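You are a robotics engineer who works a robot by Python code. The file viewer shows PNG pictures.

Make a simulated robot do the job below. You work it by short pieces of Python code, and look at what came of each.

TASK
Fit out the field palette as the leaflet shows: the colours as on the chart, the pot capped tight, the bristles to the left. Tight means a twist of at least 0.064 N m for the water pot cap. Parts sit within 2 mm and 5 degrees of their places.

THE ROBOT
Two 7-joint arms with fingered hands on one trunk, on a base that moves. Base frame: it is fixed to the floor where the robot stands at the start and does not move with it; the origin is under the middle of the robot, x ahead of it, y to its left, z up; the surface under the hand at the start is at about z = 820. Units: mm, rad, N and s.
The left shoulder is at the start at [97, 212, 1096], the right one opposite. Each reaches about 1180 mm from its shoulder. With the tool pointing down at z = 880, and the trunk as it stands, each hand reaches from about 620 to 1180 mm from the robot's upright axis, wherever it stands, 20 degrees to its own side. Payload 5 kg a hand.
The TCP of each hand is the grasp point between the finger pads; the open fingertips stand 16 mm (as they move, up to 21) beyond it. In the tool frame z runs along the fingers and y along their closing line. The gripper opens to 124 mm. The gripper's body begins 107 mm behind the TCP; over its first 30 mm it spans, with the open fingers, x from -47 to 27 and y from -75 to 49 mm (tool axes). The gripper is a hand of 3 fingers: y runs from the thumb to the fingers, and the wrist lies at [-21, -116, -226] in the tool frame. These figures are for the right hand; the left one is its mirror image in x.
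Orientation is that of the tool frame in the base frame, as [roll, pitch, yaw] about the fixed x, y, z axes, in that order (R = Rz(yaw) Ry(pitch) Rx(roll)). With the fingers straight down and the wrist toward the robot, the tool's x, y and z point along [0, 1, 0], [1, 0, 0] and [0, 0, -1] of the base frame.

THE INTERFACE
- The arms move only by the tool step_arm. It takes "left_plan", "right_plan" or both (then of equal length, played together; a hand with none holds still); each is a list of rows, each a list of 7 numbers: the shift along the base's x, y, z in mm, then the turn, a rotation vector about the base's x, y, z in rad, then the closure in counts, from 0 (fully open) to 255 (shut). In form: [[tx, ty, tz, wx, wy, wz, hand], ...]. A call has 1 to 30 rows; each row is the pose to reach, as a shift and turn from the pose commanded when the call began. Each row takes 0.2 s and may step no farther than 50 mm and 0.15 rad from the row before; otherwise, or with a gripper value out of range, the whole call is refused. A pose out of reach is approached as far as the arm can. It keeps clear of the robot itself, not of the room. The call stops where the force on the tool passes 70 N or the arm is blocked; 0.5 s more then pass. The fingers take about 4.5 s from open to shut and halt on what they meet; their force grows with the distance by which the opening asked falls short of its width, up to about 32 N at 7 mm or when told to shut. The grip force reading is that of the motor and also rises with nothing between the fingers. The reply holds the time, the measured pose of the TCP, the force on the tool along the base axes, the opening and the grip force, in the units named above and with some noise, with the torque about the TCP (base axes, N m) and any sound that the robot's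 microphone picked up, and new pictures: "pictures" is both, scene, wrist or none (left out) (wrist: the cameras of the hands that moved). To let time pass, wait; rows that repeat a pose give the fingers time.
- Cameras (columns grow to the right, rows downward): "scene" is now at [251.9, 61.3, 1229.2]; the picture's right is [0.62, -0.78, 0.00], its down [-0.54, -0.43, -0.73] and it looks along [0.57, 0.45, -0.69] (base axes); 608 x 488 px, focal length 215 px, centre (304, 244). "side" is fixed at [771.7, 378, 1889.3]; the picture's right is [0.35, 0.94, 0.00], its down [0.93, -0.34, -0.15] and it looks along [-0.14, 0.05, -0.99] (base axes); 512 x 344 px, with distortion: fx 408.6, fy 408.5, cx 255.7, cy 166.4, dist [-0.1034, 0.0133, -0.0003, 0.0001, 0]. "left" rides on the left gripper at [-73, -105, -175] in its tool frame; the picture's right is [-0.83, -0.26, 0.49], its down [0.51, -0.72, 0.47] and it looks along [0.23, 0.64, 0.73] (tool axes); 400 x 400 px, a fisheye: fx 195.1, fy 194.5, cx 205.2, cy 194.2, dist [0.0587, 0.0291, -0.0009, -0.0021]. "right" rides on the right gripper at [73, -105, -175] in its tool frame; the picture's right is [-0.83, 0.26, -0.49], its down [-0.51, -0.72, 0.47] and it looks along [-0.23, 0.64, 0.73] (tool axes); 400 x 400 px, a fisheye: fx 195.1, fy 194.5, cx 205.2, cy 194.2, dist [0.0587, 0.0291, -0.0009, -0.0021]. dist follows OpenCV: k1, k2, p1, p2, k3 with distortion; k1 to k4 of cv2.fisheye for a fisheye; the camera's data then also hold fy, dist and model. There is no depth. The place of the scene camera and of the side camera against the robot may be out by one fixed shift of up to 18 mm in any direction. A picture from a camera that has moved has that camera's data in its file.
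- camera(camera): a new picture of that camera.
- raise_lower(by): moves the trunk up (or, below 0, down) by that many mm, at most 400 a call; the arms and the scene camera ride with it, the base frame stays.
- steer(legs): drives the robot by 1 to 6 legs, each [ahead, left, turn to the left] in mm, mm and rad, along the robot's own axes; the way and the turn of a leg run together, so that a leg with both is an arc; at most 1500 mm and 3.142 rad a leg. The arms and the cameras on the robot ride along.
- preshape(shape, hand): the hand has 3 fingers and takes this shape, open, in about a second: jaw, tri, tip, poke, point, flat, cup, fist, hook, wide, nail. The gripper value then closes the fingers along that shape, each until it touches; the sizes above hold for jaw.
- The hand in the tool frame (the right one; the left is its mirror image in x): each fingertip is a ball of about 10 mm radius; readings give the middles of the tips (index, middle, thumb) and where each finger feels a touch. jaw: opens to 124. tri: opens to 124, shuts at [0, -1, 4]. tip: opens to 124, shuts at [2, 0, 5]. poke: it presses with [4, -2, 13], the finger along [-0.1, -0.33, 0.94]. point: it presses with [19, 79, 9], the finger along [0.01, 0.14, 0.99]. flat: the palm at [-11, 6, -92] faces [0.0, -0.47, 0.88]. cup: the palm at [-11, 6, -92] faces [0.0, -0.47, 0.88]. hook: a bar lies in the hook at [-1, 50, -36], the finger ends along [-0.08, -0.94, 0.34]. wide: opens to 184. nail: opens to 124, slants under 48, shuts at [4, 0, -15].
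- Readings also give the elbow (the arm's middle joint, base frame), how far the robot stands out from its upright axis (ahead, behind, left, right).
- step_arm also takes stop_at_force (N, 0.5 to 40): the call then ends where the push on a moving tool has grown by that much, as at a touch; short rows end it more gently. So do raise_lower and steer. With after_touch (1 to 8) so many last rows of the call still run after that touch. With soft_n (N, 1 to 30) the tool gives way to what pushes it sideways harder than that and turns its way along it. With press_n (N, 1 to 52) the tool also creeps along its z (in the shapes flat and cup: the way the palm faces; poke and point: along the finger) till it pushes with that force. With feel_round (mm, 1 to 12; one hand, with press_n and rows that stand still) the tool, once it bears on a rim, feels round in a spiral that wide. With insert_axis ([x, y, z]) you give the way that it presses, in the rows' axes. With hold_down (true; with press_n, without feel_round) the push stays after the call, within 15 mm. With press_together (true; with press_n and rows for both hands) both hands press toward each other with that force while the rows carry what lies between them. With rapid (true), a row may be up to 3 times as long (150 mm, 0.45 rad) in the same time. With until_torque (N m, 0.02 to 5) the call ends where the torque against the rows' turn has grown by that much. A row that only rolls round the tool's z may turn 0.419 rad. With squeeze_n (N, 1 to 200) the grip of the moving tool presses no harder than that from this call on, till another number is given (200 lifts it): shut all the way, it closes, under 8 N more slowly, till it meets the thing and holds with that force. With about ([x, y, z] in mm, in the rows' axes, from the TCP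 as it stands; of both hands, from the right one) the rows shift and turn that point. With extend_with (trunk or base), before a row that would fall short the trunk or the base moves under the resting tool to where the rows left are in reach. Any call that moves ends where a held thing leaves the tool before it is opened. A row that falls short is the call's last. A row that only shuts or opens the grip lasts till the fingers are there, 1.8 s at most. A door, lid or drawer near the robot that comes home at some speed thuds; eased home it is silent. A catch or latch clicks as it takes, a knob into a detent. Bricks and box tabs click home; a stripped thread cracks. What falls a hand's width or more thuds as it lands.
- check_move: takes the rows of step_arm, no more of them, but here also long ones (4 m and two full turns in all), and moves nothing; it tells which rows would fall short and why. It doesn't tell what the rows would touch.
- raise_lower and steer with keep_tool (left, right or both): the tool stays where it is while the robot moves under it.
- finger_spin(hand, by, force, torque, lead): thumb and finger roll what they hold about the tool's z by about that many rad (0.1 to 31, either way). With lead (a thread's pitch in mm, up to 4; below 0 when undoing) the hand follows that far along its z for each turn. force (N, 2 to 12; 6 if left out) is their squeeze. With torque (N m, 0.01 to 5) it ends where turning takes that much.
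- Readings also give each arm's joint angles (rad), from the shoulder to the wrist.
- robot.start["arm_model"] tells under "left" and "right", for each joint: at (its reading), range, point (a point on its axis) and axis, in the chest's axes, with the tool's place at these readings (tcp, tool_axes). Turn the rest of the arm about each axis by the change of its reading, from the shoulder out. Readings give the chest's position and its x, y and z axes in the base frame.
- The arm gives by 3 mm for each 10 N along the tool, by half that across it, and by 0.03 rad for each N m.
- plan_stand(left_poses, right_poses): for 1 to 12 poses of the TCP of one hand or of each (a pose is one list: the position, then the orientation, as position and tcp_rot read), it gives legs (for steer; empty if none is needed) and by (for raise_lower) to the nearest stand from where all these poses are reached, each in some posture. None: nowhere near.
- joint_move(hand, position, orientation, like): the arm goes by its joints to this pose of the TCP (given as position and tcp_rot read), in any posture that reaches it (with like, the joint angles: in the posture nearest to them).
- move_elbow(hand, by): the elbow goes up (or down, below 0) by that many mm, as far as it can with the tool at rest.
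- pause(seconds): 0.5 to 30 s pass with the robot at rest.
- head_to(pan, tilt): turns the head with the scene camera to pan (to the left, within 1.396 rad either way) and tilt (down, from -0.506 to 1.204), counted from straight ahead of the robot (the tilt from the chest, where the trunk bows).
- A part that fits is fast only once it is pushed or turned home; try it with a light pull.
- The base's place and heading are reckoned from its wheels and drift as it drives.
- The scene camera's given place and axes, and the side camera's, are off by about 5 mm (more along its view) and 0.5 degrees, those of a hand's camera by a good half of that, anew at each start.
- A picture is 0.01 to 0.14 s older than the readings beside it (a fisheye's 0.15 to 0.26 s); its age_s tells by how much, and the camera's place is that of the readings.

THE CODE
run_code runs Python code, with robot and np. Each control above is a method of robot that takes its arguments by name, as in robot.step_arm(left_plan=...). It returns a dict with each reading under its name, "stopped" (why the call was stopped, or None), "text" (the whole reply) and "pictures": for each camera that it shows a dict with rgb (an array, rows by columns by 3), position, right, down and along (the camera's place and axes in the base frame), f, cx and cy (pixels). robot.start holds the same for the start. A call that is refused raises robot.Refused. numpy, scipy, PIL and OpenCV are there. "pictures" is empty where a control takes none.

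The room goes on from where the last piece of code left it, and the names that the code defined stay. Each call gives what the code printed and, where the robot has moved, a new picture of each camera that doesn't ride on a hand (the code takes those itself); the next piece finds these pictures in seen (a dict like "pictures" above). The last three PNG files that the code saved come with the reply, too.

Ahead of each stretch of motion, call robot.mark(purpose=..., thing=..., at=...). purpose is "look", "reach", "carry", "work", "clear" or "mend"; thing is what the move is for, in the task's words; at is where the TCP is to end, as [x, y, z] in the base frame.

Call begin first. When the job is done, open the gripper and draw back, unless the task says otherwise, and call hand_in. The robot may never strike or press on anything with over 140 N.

Request:
begin()

```text
The code runs in /workdir/runs/start0.
clock: 0.0
left_position: [506.1, 589.0, 1133.6]
left_tcp_rot: [3.14, 0.0, 1.571]
left_wrist_force: [-0.9, 0.7, -0.1]
left_torque: [0.0, -0.01, 0.0]
left_finger_gap: 123.6
left_gripper_force: 0.0
left_shape: jaw
left_fingertips: [[-9.2, 71.2, 4.0], [15.4, 71.2, 5.1], [0.6, -72.4, 1.7]]
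left_joint angles: [0.539, 1.36, 0.93, 1.995, 1.503, -1.808, 0.258]
left_elbow: [112.2, 684.5, 1022.6]
right_position: [707.2, 86.3, 1102.2]
right_tcp_rot: [-3.141, 0.0, 1.57]
right_wrist_force: [0.9, -0.2, -0.4]
right_torque: [-0.02, 0.01, -0.01]
right_finger_gap: 123.7
right_gripper_force: 0.0
right_shape: jaw
right_fingertips: [[8.8, 71.1, 3.6], [-16.2, 72.4, 4.3], [0.1, -71.6, 1.6]]
right_joint angles: [2.154, 0.274, -1.007, 1.848, 0.969, -2.011, 1.243]
right_elbow: [563.4, -313.0, 1096.8]
trunk travel left (down, up): [-285.0, 279.0]
robot x, y, heading: [0.2, 3.4, -0.0]
stands out: [803.0, 296.0, 762.0, 395.0]
chest position: [80.6, -0.2, 1106.7]
chest axes: [[0.8122, 0.0, -0.5833], [0.0, 1.0, 0.0], [0.5833, 0.0, 0.8122]]
head pan, tilt: [0.675, 0.757]
at 0 s; pictures: scene, side
```

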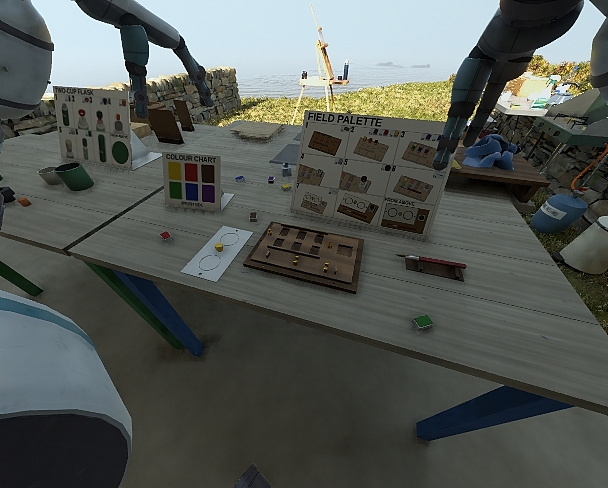

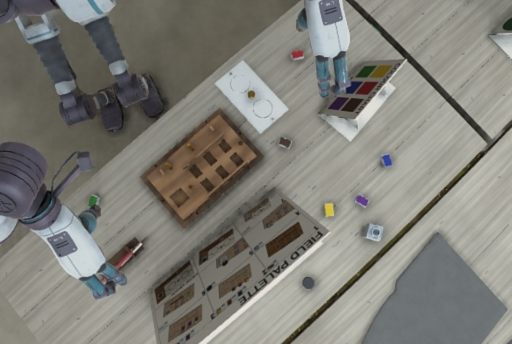

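```python
from PIL import Image
import cv2, os
print(robot.start.keys())
P=robot.start['pictures']
for k,v in P.items():
    print(k,{a:(b if a!='rgb' else b.shape) for a,b in v.items()})
def zoom(rgb,box,s,name):
    x0,y0,x1,y1=box
    im=cv2.resize(rgb[y0:y1,x0:x1],None,fx=s,fy=s,interpolation=cv2.INTER_CUBIC)
    Image.fromarray(im).save(name)
zoom(P['scene']['rgb'],(280,100,460,250),7,'a.png')
zoom(P['side']['rgb'],(70,30,420,344),4,'b.png')
zoom(P['scene']['rgb'],(140,140,380,300),5,'c.png')
print(robot.start['arm_model'])
```

```text
dict_keys(['stopped', 'text', 'clock', 'left_position', 'left_tcp_rot', 'left_wrist_force', 'left_torque', 'left_finger_gap', 'left_gripper_force', 'left_shape', 'left_fingertips', 'left_joint angles', 'left_elbow', 'right_position', 'right_tcp_rot', 'right_wrist_force', 'right_torque', 'right_finger_gap', 'right_gripper_force', 'right_shape', 'right_fingertips', 'right_joint angles', 'right_elbow', 'trunk travel left (down, up)', 'robot x, y, heading', 'stands out', 'chest position', 'chest axes', 'head pan, tilt', 'pictures', 'arm_model'])
scene {'position': array([ 251.9,   61.3, 1229.2]), 'right': array([ 0.6246, -0.7809,  0.    ]), 'down': array([-0.5361, -0.4288, -0.7272]), 'along': array([ 0.5679,  0.4542, -0.6865]), 'f': 214.9, 'cx': 304.0, 'cy': 244.0, 'age_s': 0.042, 'rgb': (488, 608, 3)}
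right {'position': array([ 603.6,  159.4, 1277.2]), 'right': array([ 0.2614, -0.8307,  0.4915]), 'down': array([-0.7224, -0.5062, -0.471 ]), 'along': array([ 0.6401, -0.232 , -0.7325]), 'f': 195.1, 'cx': 205.2, 'cy': 194.2, 'fy': 194.5, 'dist': array([ 0.0587,  0.0291, -0.0009, -0.0021]), 'model': 'fisheye', 'age_s': 0.194, 'rgb': (400, 400, 3)}
left {'position': array([ 400.9,  515.5, 1307.3]), 'right': array([-0.2632, -0.8296, -0.4923]), 'down': array([-0.7209,  0.5083, -0.4712]), 'along': array([ 0.6411,  0.2309, -0.7319]), 'f': 195.1, 'cx': 205.2, 'cy': 194.2, 'fy': 194.5, 'dist': array([ 0.0587,  0.0291, -0.0009, -0.0021]), 'model': 'fisheye', 'age_s': 0.218, 'rgb': (400, 400, 3)}
side {'position': array([ 771.7,  378. , 1889.3]), 'right': array([0.3475, 0.9377, 0.    ]), 'down': array([ 0.9274, -0.3437, -0.1477]), 'along': array([-0.1385,  0.0513, -0.989 ]), 'f': 408.6, 'cx': 255.7, 'cy': 166.4, 'fy': 408.5, 'dist': array([-1.034e-01,  1.330e-02, -3.000e-04,  1.000e-04,  0.000e+00]), 'model': 'radial', 'age_s': 0.047, 'rgb': (344, 512, 3)}
{'left': {'at': [0.53931, 1.35909, 0.93096, 1.99526, 1.50308, -1.80781, 0.25918], 'range': [[-1.15192, 2.96706], [-0.40143, 2.56563], [-2.56563, 2.56563], [0.03491, 2.51327], [-2.86234, 2.86234], [-2.00713, 2.00713], [-3.00197, 3.00197]], 'point': [[20.0, 128.0, 0.0], [20.0, 211.7, 0.0], [35.5, 352.0, -25.9], [75.5, 685.5, -51.1], [88.5, 684.8, 94.1], [105.2, 610.0, 384.5], [157.7, 610.0, 368.1]], 'axis': [[0.0, -1.0, 0.0], [0.8581, 0.0, 0.5135], [-0.1079, -0.9777, 0.1803], [0.9881, -0.1255, -0.0889], [-0.0554, 0.2491, -0.9669], [-0.0763, -0.9666, -0.2446], [-0.9547, 0.0, 0.2975]], 'slides': [False, False, False, False, False, False, False], 'tcp': [330.8, 588.6, 268.9], 'tool_axes': [[0.0, 1.0, 0.0], [0.8122, 0.0, 0.5834], [0.5834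, 0.0, -0.8122]]}, 'right': {'at': [2.15321, 0.27489, -1.00671, 1.84848, 0.96831, -2.0101, 1.24215], 'range': [[-1.15192, 2.96706], [-0.40143, 2.56563], [-2.56563, 2.56563], [0.03491, 2.51327], [-2.86234, 2.86234], [-2.00713, 2.00713], [-3.00197, 3.00197]], 'point': [[20.0, -127.9, 0.0], [20.0, -211.7, 0.0], [135.4, -250.7, 76.0], [400.9, -312.3, 273.8], [382.5, -192.7, 355.0], [286.8, 64.6, 476.8], [339.3, 64.6, 460.4]], 'axis': [[0.0, -1.0, 0.0], [0.55, 0.0, -0.8352], [0.8038, -0.2714, 0.5294], [-0.586, -0.5145, 0.626], [-0.319, 0.8566, 0.4055], [0.2817, -0.3228, 0.9036], [0.9547, -0.0001, -0.2977]], 'slides': [False, False, False, False, False, False, False], 'tcp': [512.3, 85.9, 361.2], 'tool_axes': [[0.0001, 1.0, 0.0], [0.8123, -0.0001, 0.5833], [0.5833, 0.0, -0.8123]]}}
at 0 s; pictures: a.png, b.png, c.png
```

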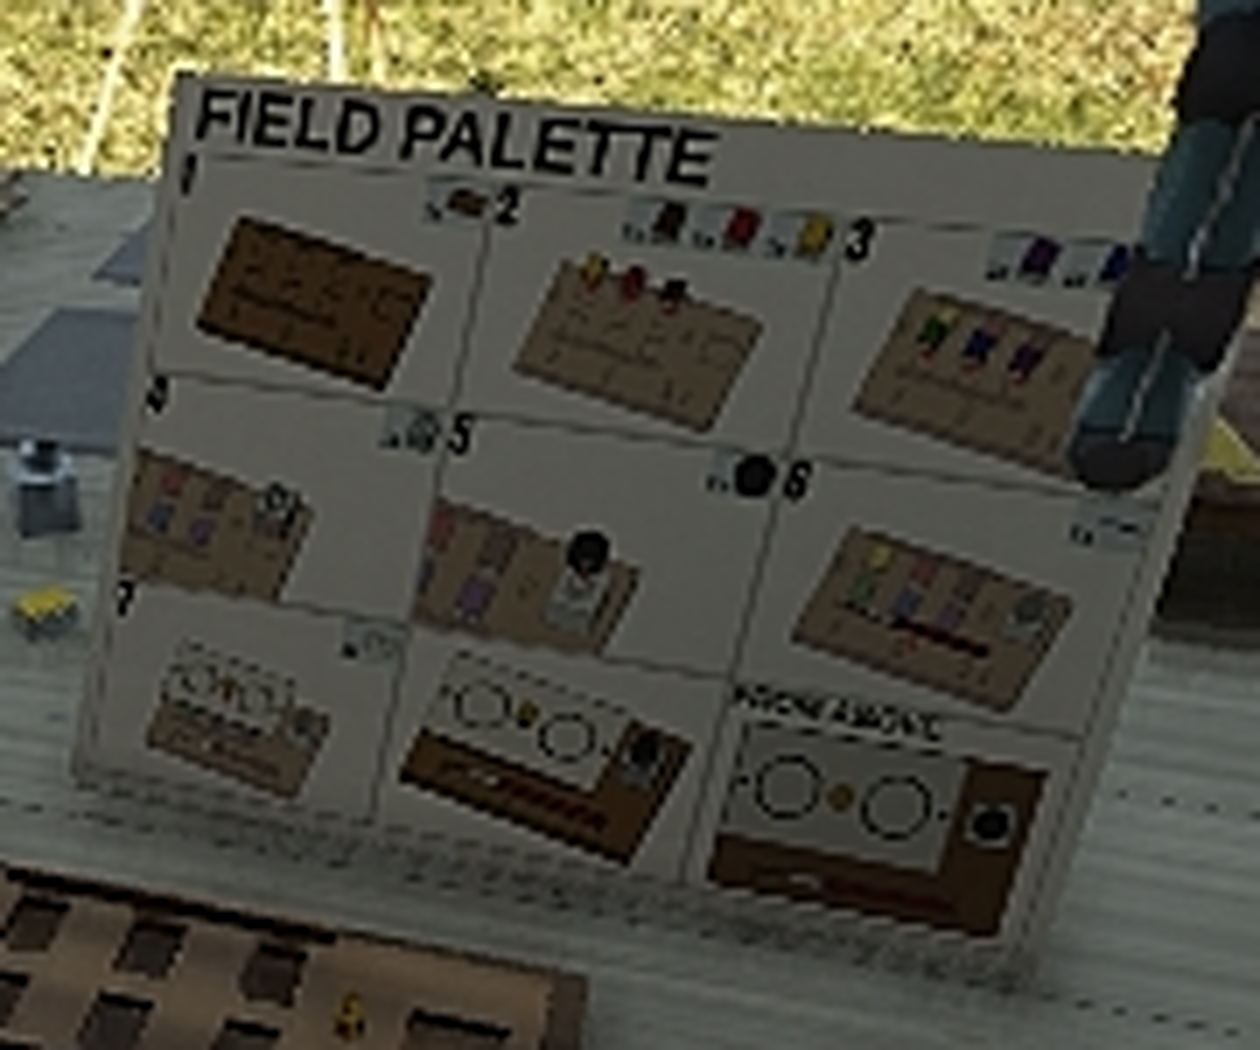

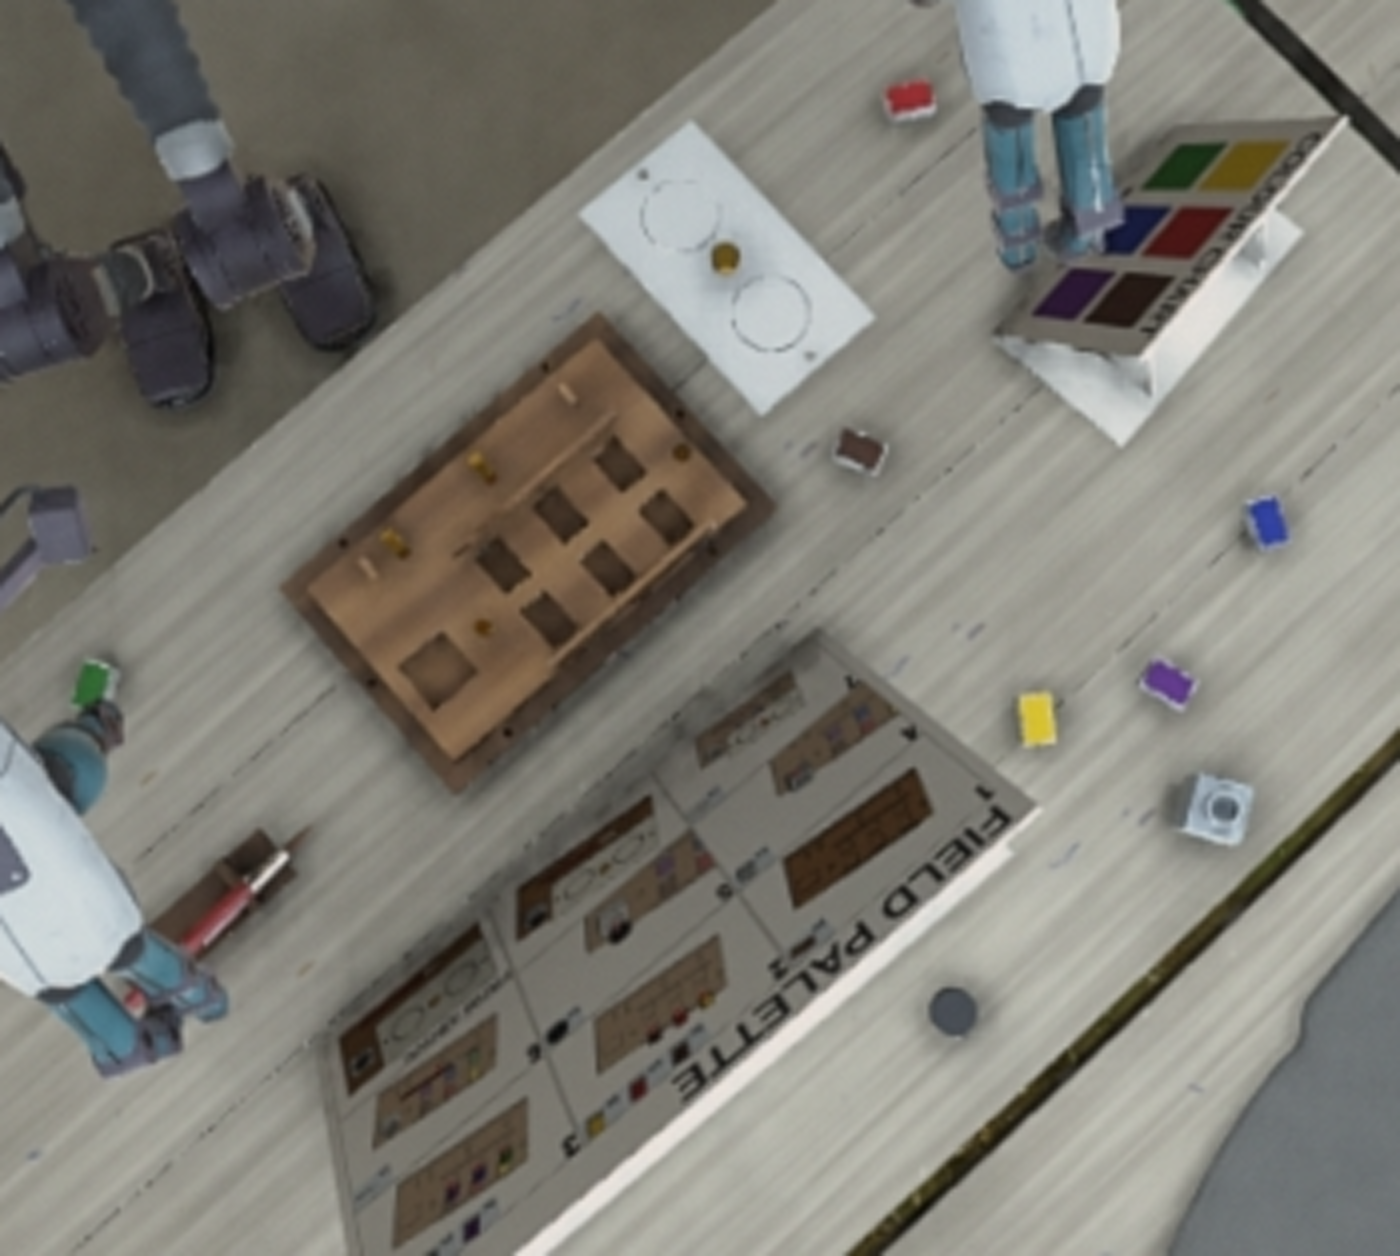

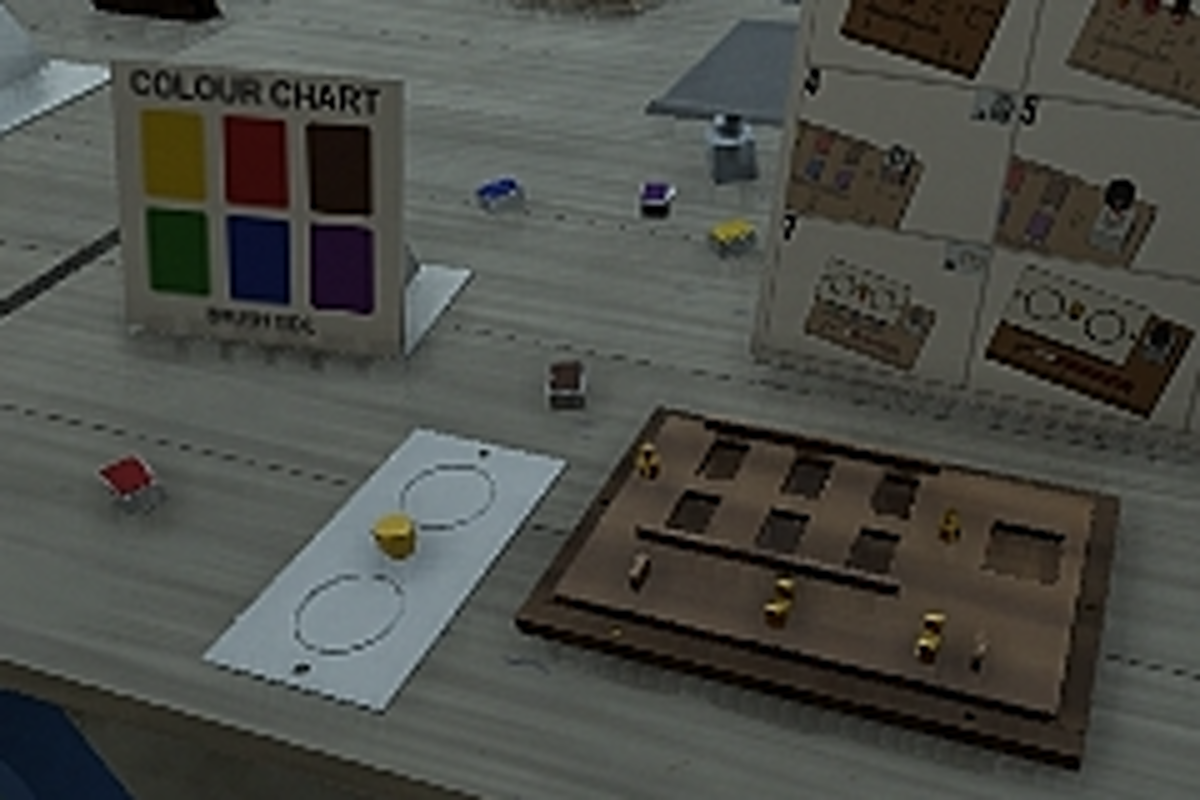

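```python
def grab(cam,n=8):
    acc=None
    for i in range(n):
        r=robot.camera(camera=cam)
        p=r['pictures'][cam]
        acc=p['rgb'].astype(float) if acc is None else acc+p['rgb']
    p=dict(p); p['rgbf']=acc/n; p['rgb']=np.clip(acc/n+.5,0,255).astype(np.uint8)
    return p
r=robot.camera(camera='side'); print(r['text']); print(r.keys())
S0={c:grab(c) for c in ['scene','side','left','right']}
r=robot.camera(camera='side'); print(r['text'])
def gam(rgb,g=0.7): return (255*(np.clip(rgb,0,255)/255.)**g).astype(np.uint8)
zoom(gam(S0['left']['rgb']),(0,0,400,400),3,'a.png')
zoom(gam(S0['right']['rgb']),(0,0,400,400),3,'b.png')
zoom(gam(S0['scene']['rgb']),(0,0,608,488),2,'c.png')
```

```text
taken
dict_keys(['stopped', 'text', 'taken', 'pictures'])
taken
at 0 s; pictures: a.png, b.png, c.png
```

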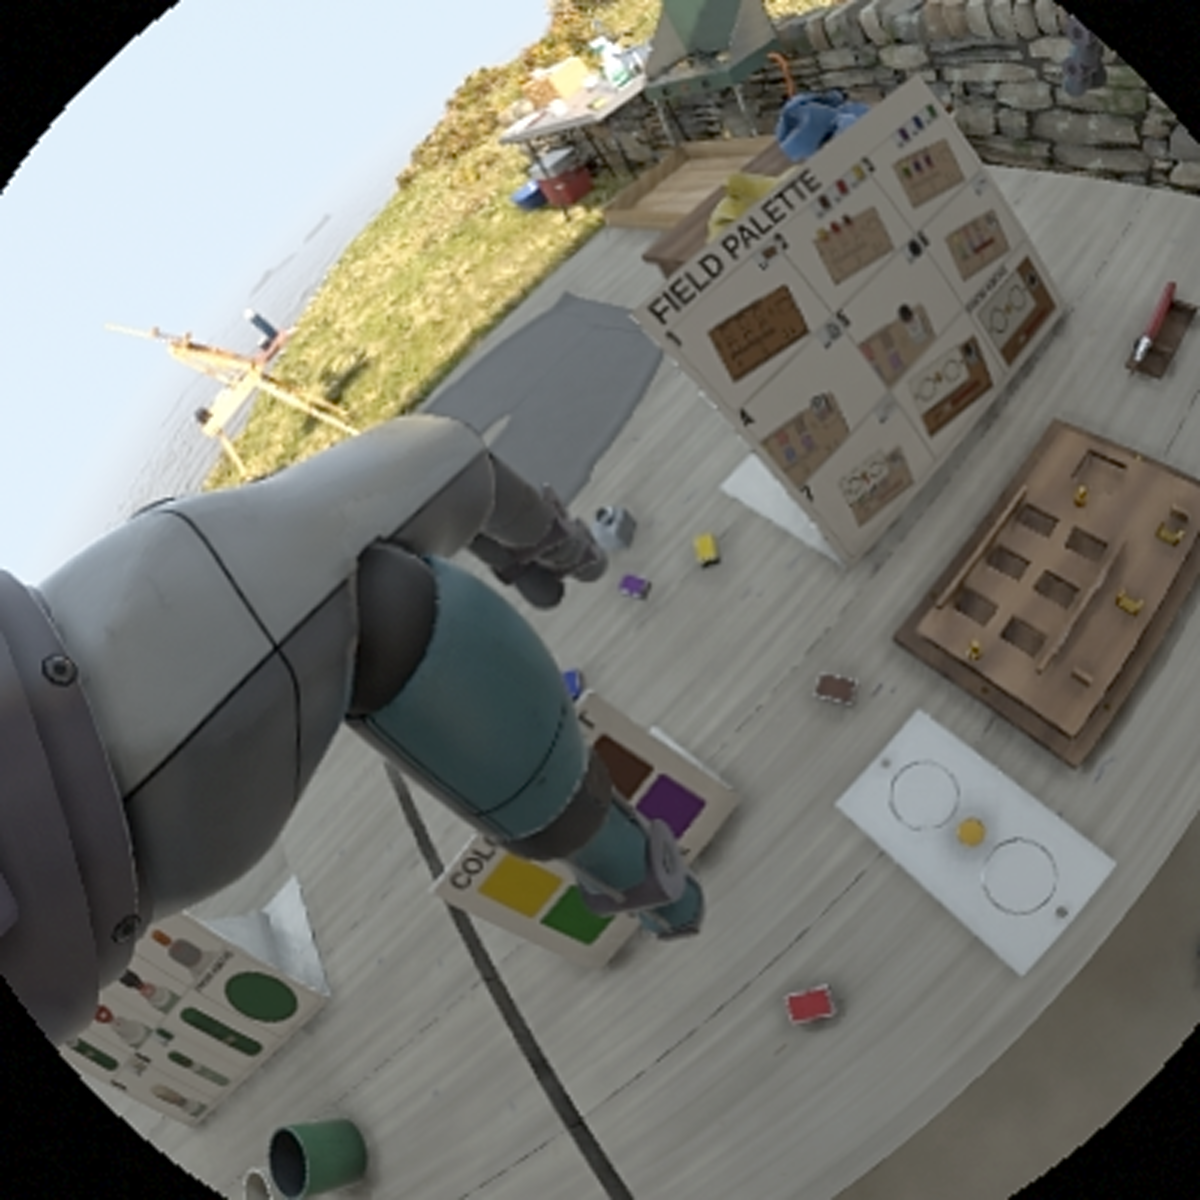

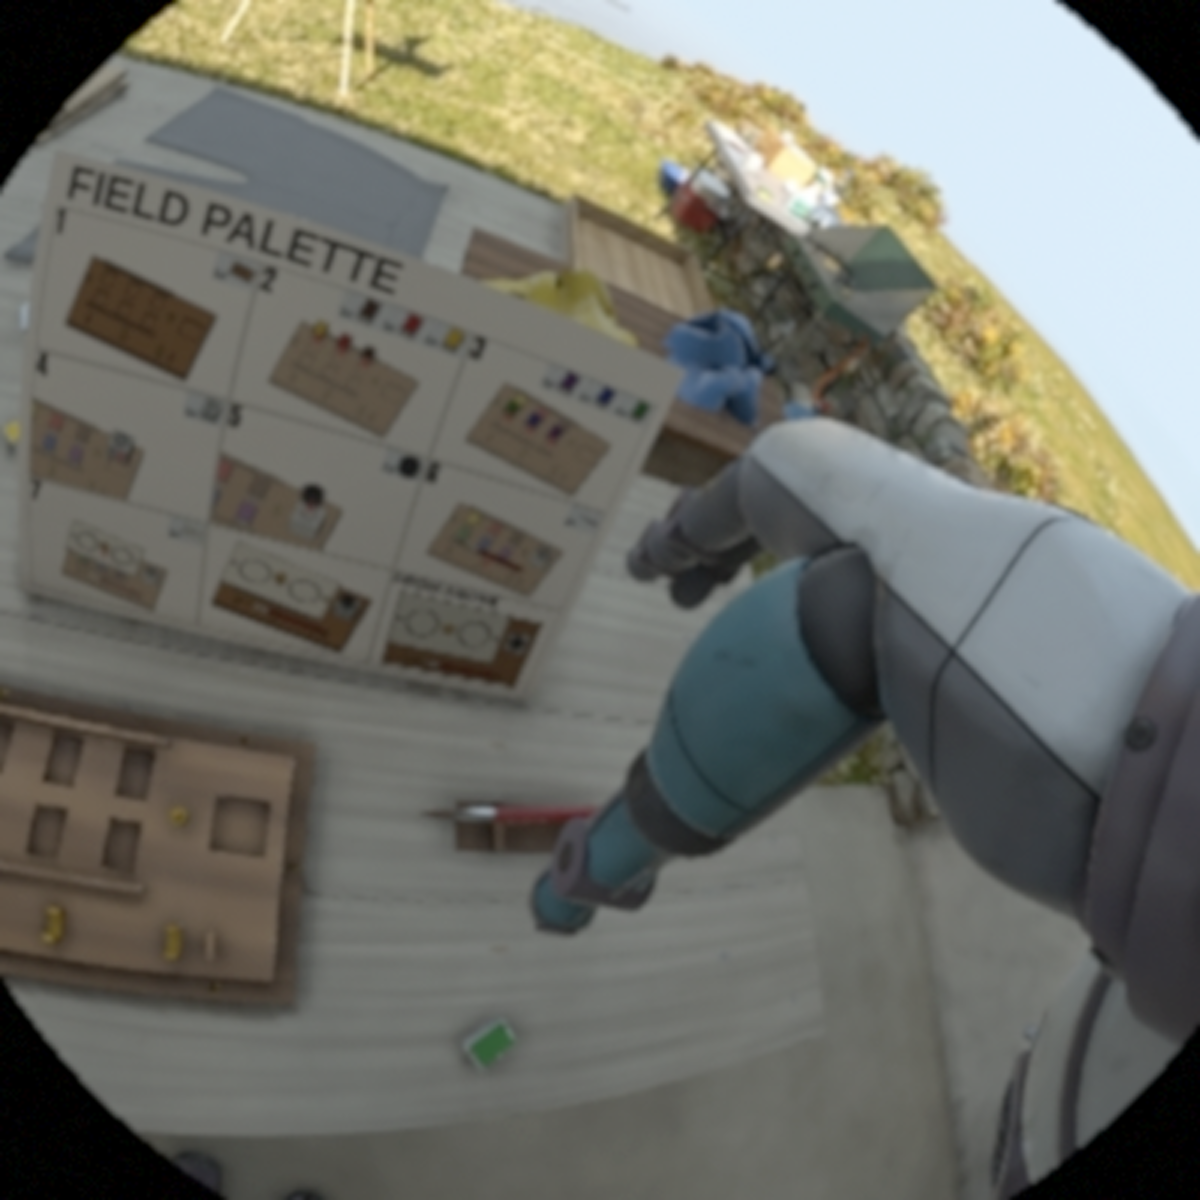

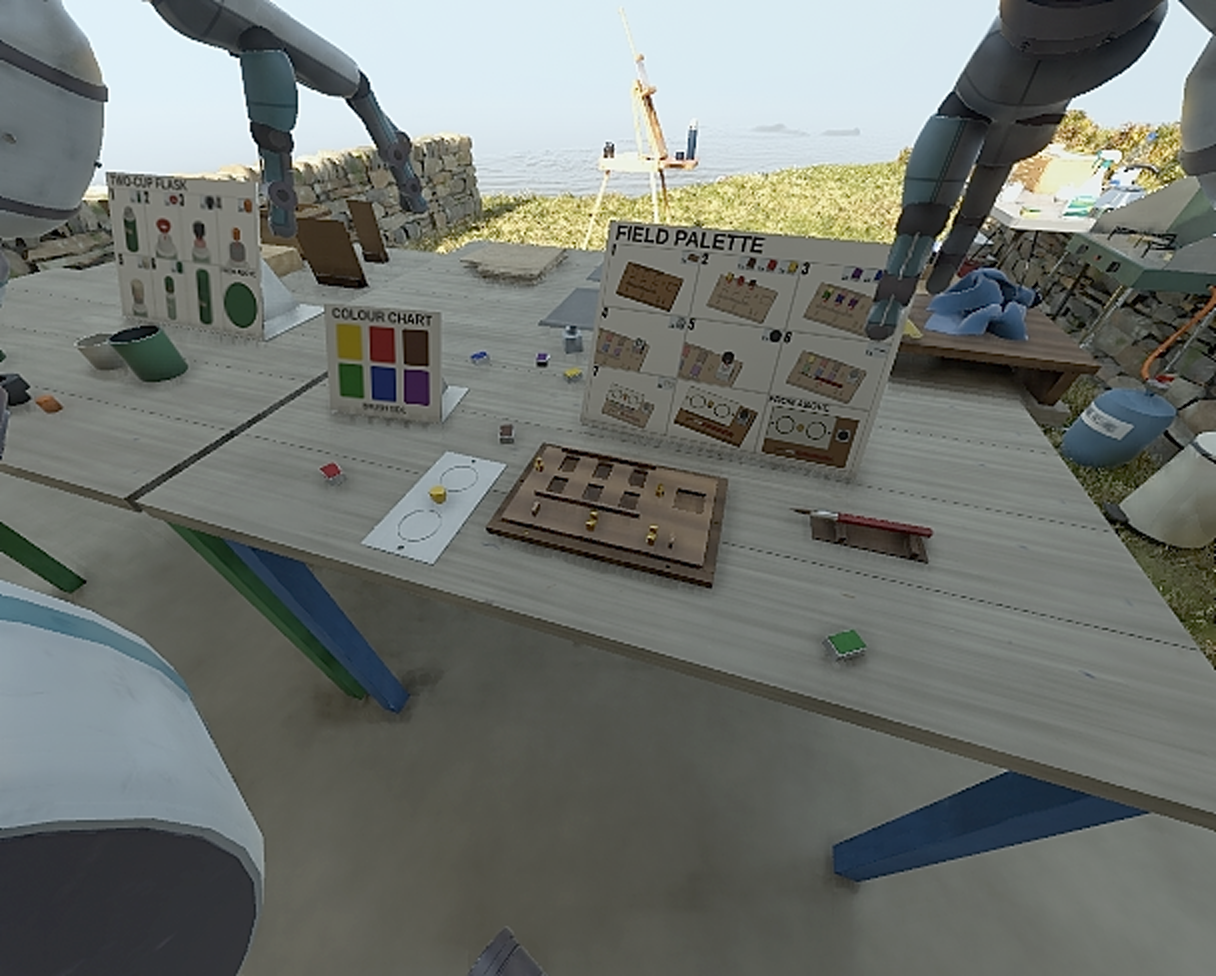

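```python
from scipy.spatial.transform import Rotation as Rot
from scipy.optimize import least_squares
def camR(p): 
    M=np.array([p['right'],p['down'],p['along']],float)
    u,s,vt=np.linalg.svd(M); return u@vt
def proj(p,X):
    X=np.asarray(X,float); sh=X.shape[:-1]
    c=(X.reshape(-1,3)-p['position'])@camR(p).T
    m=p.get('model'); fy=p.get('fy',p['f'])
    if m=='fisheye':
        r=np.hypot(c[:,0],c[:,1]); th=np.arctan2(r,c[:,2]); k=p['dist']
        td=th*(1+k[0]*th**2+k[1]*th**4+k[2]*th**6+k[3]*th**8)
        x=c[:,0]/np.maximum(r,1e-9)*td; y=c[:,1]/np.maximum(r,1e-9)*td
    else:
        x=c[:,0]/c[:,2]; y=c[:,1]/c[:,2]
        if m=='radial':
            k1,k2,p1,p2,k3=p['dist']; r2=x*x+y*y; g=1+k1*r2+k2*r2**2+k3*r2**3
            x,y=x*g+2*p1*x*y+p2*(r2+2*x*x), y*g+p1*(r2+2*y*y)+2*p2*x*y
    return np.stack([x*p['f']+p['cx'],y*fy+p['cy']],-1).reshape(sh+(2,))
def ray(p,uv):
    uv=np.asarray(uv,float); sh=uv.shape[:-1]; uv=uv.reshape(-1,2)
    fy=p.get('fy',p['f']); x=(uv[:,0]-p['cx'])/p['f']; y=(uv[:,1]-p['cy'])/fy; m=p.get('model')
    if m=='fisheye':
        td=np.hypot(x,y); th=td.copy(); k=p['dist']
        for i in range(30):
            f=th*(1+k[0]*th**2+k[1]*th**4+k[2]*th**6+k[3]*th**8)-td
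            th-=f/(1+3*k[0]*th**2+5*k[1]*th**4+7*k[2]*th**6+9*k[3]*th**8)
        d=np.stack([np.sin(th)*x/np.maximum(td,1e-9),np.sin(th)*y/np.maximum(td,1e-9),np.cos(th)],-1)
    else:
        if m=='radial':
            k1,k2,p1,p2,k3=p['dist']; x0,y0=x.copy(),y.copy()
            for i in range(30):
                r2=x*x+y*y; g=1+k1*r2+k2*r2**2+k3*r2**3
                x,y=(x0-2*p1*x*y-p2*(r2+2*x*x))/g,(y0-p1*(r2+2*y*y)-2*p2*x*y)/g
        d=np.stack([x,y,np.ones_like(x)],-1); d/=np.linalg.norm(d,axis=1,keepdims=True)
    return (d@camR(p)).reshape(sh+(3,))
def onz(p,uv,z):
    d=ray(p,uv); t=(z-p['position'][2])/d[...,2]; return p['position']+d*t[...,None]
def tri(obs):
    A=np.zeros((3,3)); b=np.zeros(3)
    for p,uv in obs:
        d=ray(p,uv); M=np.eye(3)-np.outer(d,d); A+=M; b+=M@p['position']
    X=np.linalg.solve(A,b); return X,[np.round(proj(p,X)-uv,1) for p,uv in obs]
def planeview(p,O,ex,ey,w,h,s):
    u=(np.arange(int(w*s))+.5)/s-w/2; v=(np.arange(int(h*s))+.5)/s-h/2
    U,V=np.meshgrid(u,v); X=np.asarray(O,float)+U[...,None]*np.asarray(ex)+V[...,None]*np.asarray(ey)
    q=proj(p,X).astype(np.float32)
    return cv2.remap(p.get('rgbf',p['rgb']).astype(np.float32),q[...,0],q[...,1],cv2.INTER_CUBIC)
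np.set_printoptions(precision=2,suppress=True,linewidth=160)
sd=lambda x,y:np.array([70+(x+.5)/4-.5,30+(y+.5)/4-.5])
sc=lambda x,y:np.array([140+(x+.5)/5-.5,140+(y+.5)/5-.5])
h3=lambda x,y:np.array([(x+.5)/3-.5,(y+.5)/3-.5])
pts={'plA':(sd(692,120),sc(204,657),h3(1022,975)),'plB':(sd(579,215),sc(383,711),h3(1116,863)),'plC':(sd(763,415),sc(568,461),h3(919,709)),'plD':(sd(875,317),sc(419,429),h3(835,804)),
'red':(sd(909,98),sc(127,476),h3(810,1004)),'brown':(sd(860,449),sc(566,376),h3(836,688)),'yellow':(sd(1037,718),sc(732,232),h3(707,548)),'purple':(sd(1168,684),sc(657,191),h3(633,585))}
for k,(a,b,c) in pts.items():
    print(k,tri([(S0['side'],a),(S0['scene'],b)]),tri([(S0['side'],a),(S0['left'],c)]), onz(S0['left'],c,822))
```

```text
plA (array([327.34, 504.4 , 821.81]), [array([ 0.1, -0.7]), array([1., 0.])]) (array([334.35, 497.06, 840.83]), [array([-1.7, -0.4]), array([-2.5, -0.3])]) [328.91 492.01 822.  ]
plB (array([363.78, 409.13, 820.09]), [array([ 0.3, -1.1]), array([1.5, 0. ])]) (array([368.88, 403.72, 834.41]), [array([-1.5, -0.6]), array([-2.1, -0.4])]) [365.13 397.35 822.  ]
plC (array([539.73, 478.81, 819.9 ]), [array([ 0.5, -1.2]), array([1.2, 0.1])]) (array([541.76, 470.32, 826.87]), [array([-2.2, -0. ]), array([-2.4,  0.4])]) [541.04 464.43 822.  ]
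plD (array([502.71, 573.03, 820.21]), [array([ 0.3, -1. ]), array([1. , 0.1])]) (array([505.24, 565.22, 824.59]), [array([-1.9,  0.4]), array([-2.1,  0.6])]) [504.67 560.27 822.  ]
red (array([367.11, 649.31, 832.78]), [array([ 0.2, -1.2]), array([1.4, 0.1])]) (array([370.24, 642.56, 831.55]), [array([-1.7,  0.8]), array([-2.2,  0.8])]) [369.72 639.66 822.  ]
brown (array([586.1 , 529.83, 832.18]), [array([ 0.5, -1.3]), array([1.2, 0.1])]) (array([588.58, 520.92, 838.21]), [array([-2.1,  0.3]), array([-2.2,  0.6])]) [593.46 515.51 822.  ]
yellow (array([791.73, 575.14, 829.81]), [array([ 0.8, -1.4]), array([1.1, 0.1])]) (array([793.49, 564.63, 834.47]), [array([-2.4,  0.6]), array([-1.9,  0.7])]) [802.12 559.41 822.  ]
purple (array([801.06, 663.54, 831.97]), [array([ 0.8, -1.5]), array([1.1, 0.1])]) (array([804.05, 654.21, 832.29]), [array([-2. ,  0.8]), array([-1.6,  0.7])]) [811.61 651.22 822.  ]
at 0 s; pictures: none, as the robot has not moved
```

```python
cs=[sd(597,313),sd(278,588),sd(455,795),sd(776,510)]
C=np.array([onz(S0['side'],c,828) for c in cs]); print(C,C.mean(0))
for i in range(4):
    d=C[(i+1)%4]-C[i]; print(np.linalg.norm(d),np.degrees(np.arctan2(d[1],d[0])))
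e=[onz(S0['side'],c,820) for c in [sd(780,0),sd(0,648)]]; d=e[1]-e[0]; print(e,np.degrees(np.arctan2(d[1],d[0])))
s7=lambda x,y:np.array([280+(x+.5)/7-.5,100+(y+.5)/7-.5])
TL=tri([(S0['side'],sd(1036,806)),(S0['scene'],s7(177,72))]); BL=tri([(S0['side'],sd(815,635)),(S0['scene'],s7(72,778))]); BR=tri([(S0['side'],sd(316,1040)),(S0['scene'],s7(1030,978))])
print(TL,BL,BR)
TL,BL,BR=TL[0],BL[0],BR[0]
ex=(BR-BL); W=np.linalg.norm(ex); ex/=W; ey=BL-TL; ey-=ex*(ey@ex); H=np.linalg.norm(ey); ey/=H
O=BL+ex*W/2-ey*H/2
print(W,H,O,TL+ex*W)
def norm(im,lo=0.5,hi=99.7,g=.8):
    a,b=np.percentile(im,[lo,hi]); return (255*np.clip((im-a)/(b-a),0,1)**g).astype(np.uint8)
Image.fromarray(norm(planeview(S0['scene'],O,ex,ey,W,H,4),0.5,97)).save('a.png')
Image.fromarray(norm(planeview(S0['right'],O+[0,-10,0],ex,ey,W+20,H+20,4),0.5,97)).save('b.png')
Image.fromarray(norm(planeview(S0['side'],O,ex,ey,W,H,4),0.5,97)).save('c.png')
```

```text
[[439.26 395.48 828.  ]
 [541.78 135.08 828.  ]
 [709.97 201.65 828.  ]
 [607.16 461.24 828.  ]] [574.54 298.36 828.  ]
279.8472109755469 -68.50907681168665
180.88120490906576 21.594169470369142
279.20006378843726 111.60677102299023
180.31667680892437 -158.611320321115
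[array([265.04, 592.57, 820.  ]), array([512.79, -58.14, 820.  ])] -69.15622501136109
(array([ 826.54,  512.66, 1081.81]), [array([ 1.1, -1.7]), array([1.3, 0.1])]) (array([688.66, 461.85, 821.47]), [array([ 1.3, -2.2]), array([2. , 0.2])]) (array([825.95,  68.04, 820.05]), [array([ 1.5, -1. ]), array([1.8, 0.1])])
417.0626165984027 298.9242743566673 [826.82 288.71 950.92] [ 963.83  118.84 1080.39]
at 0 s; pictures: a.png, b.png, c.png
```

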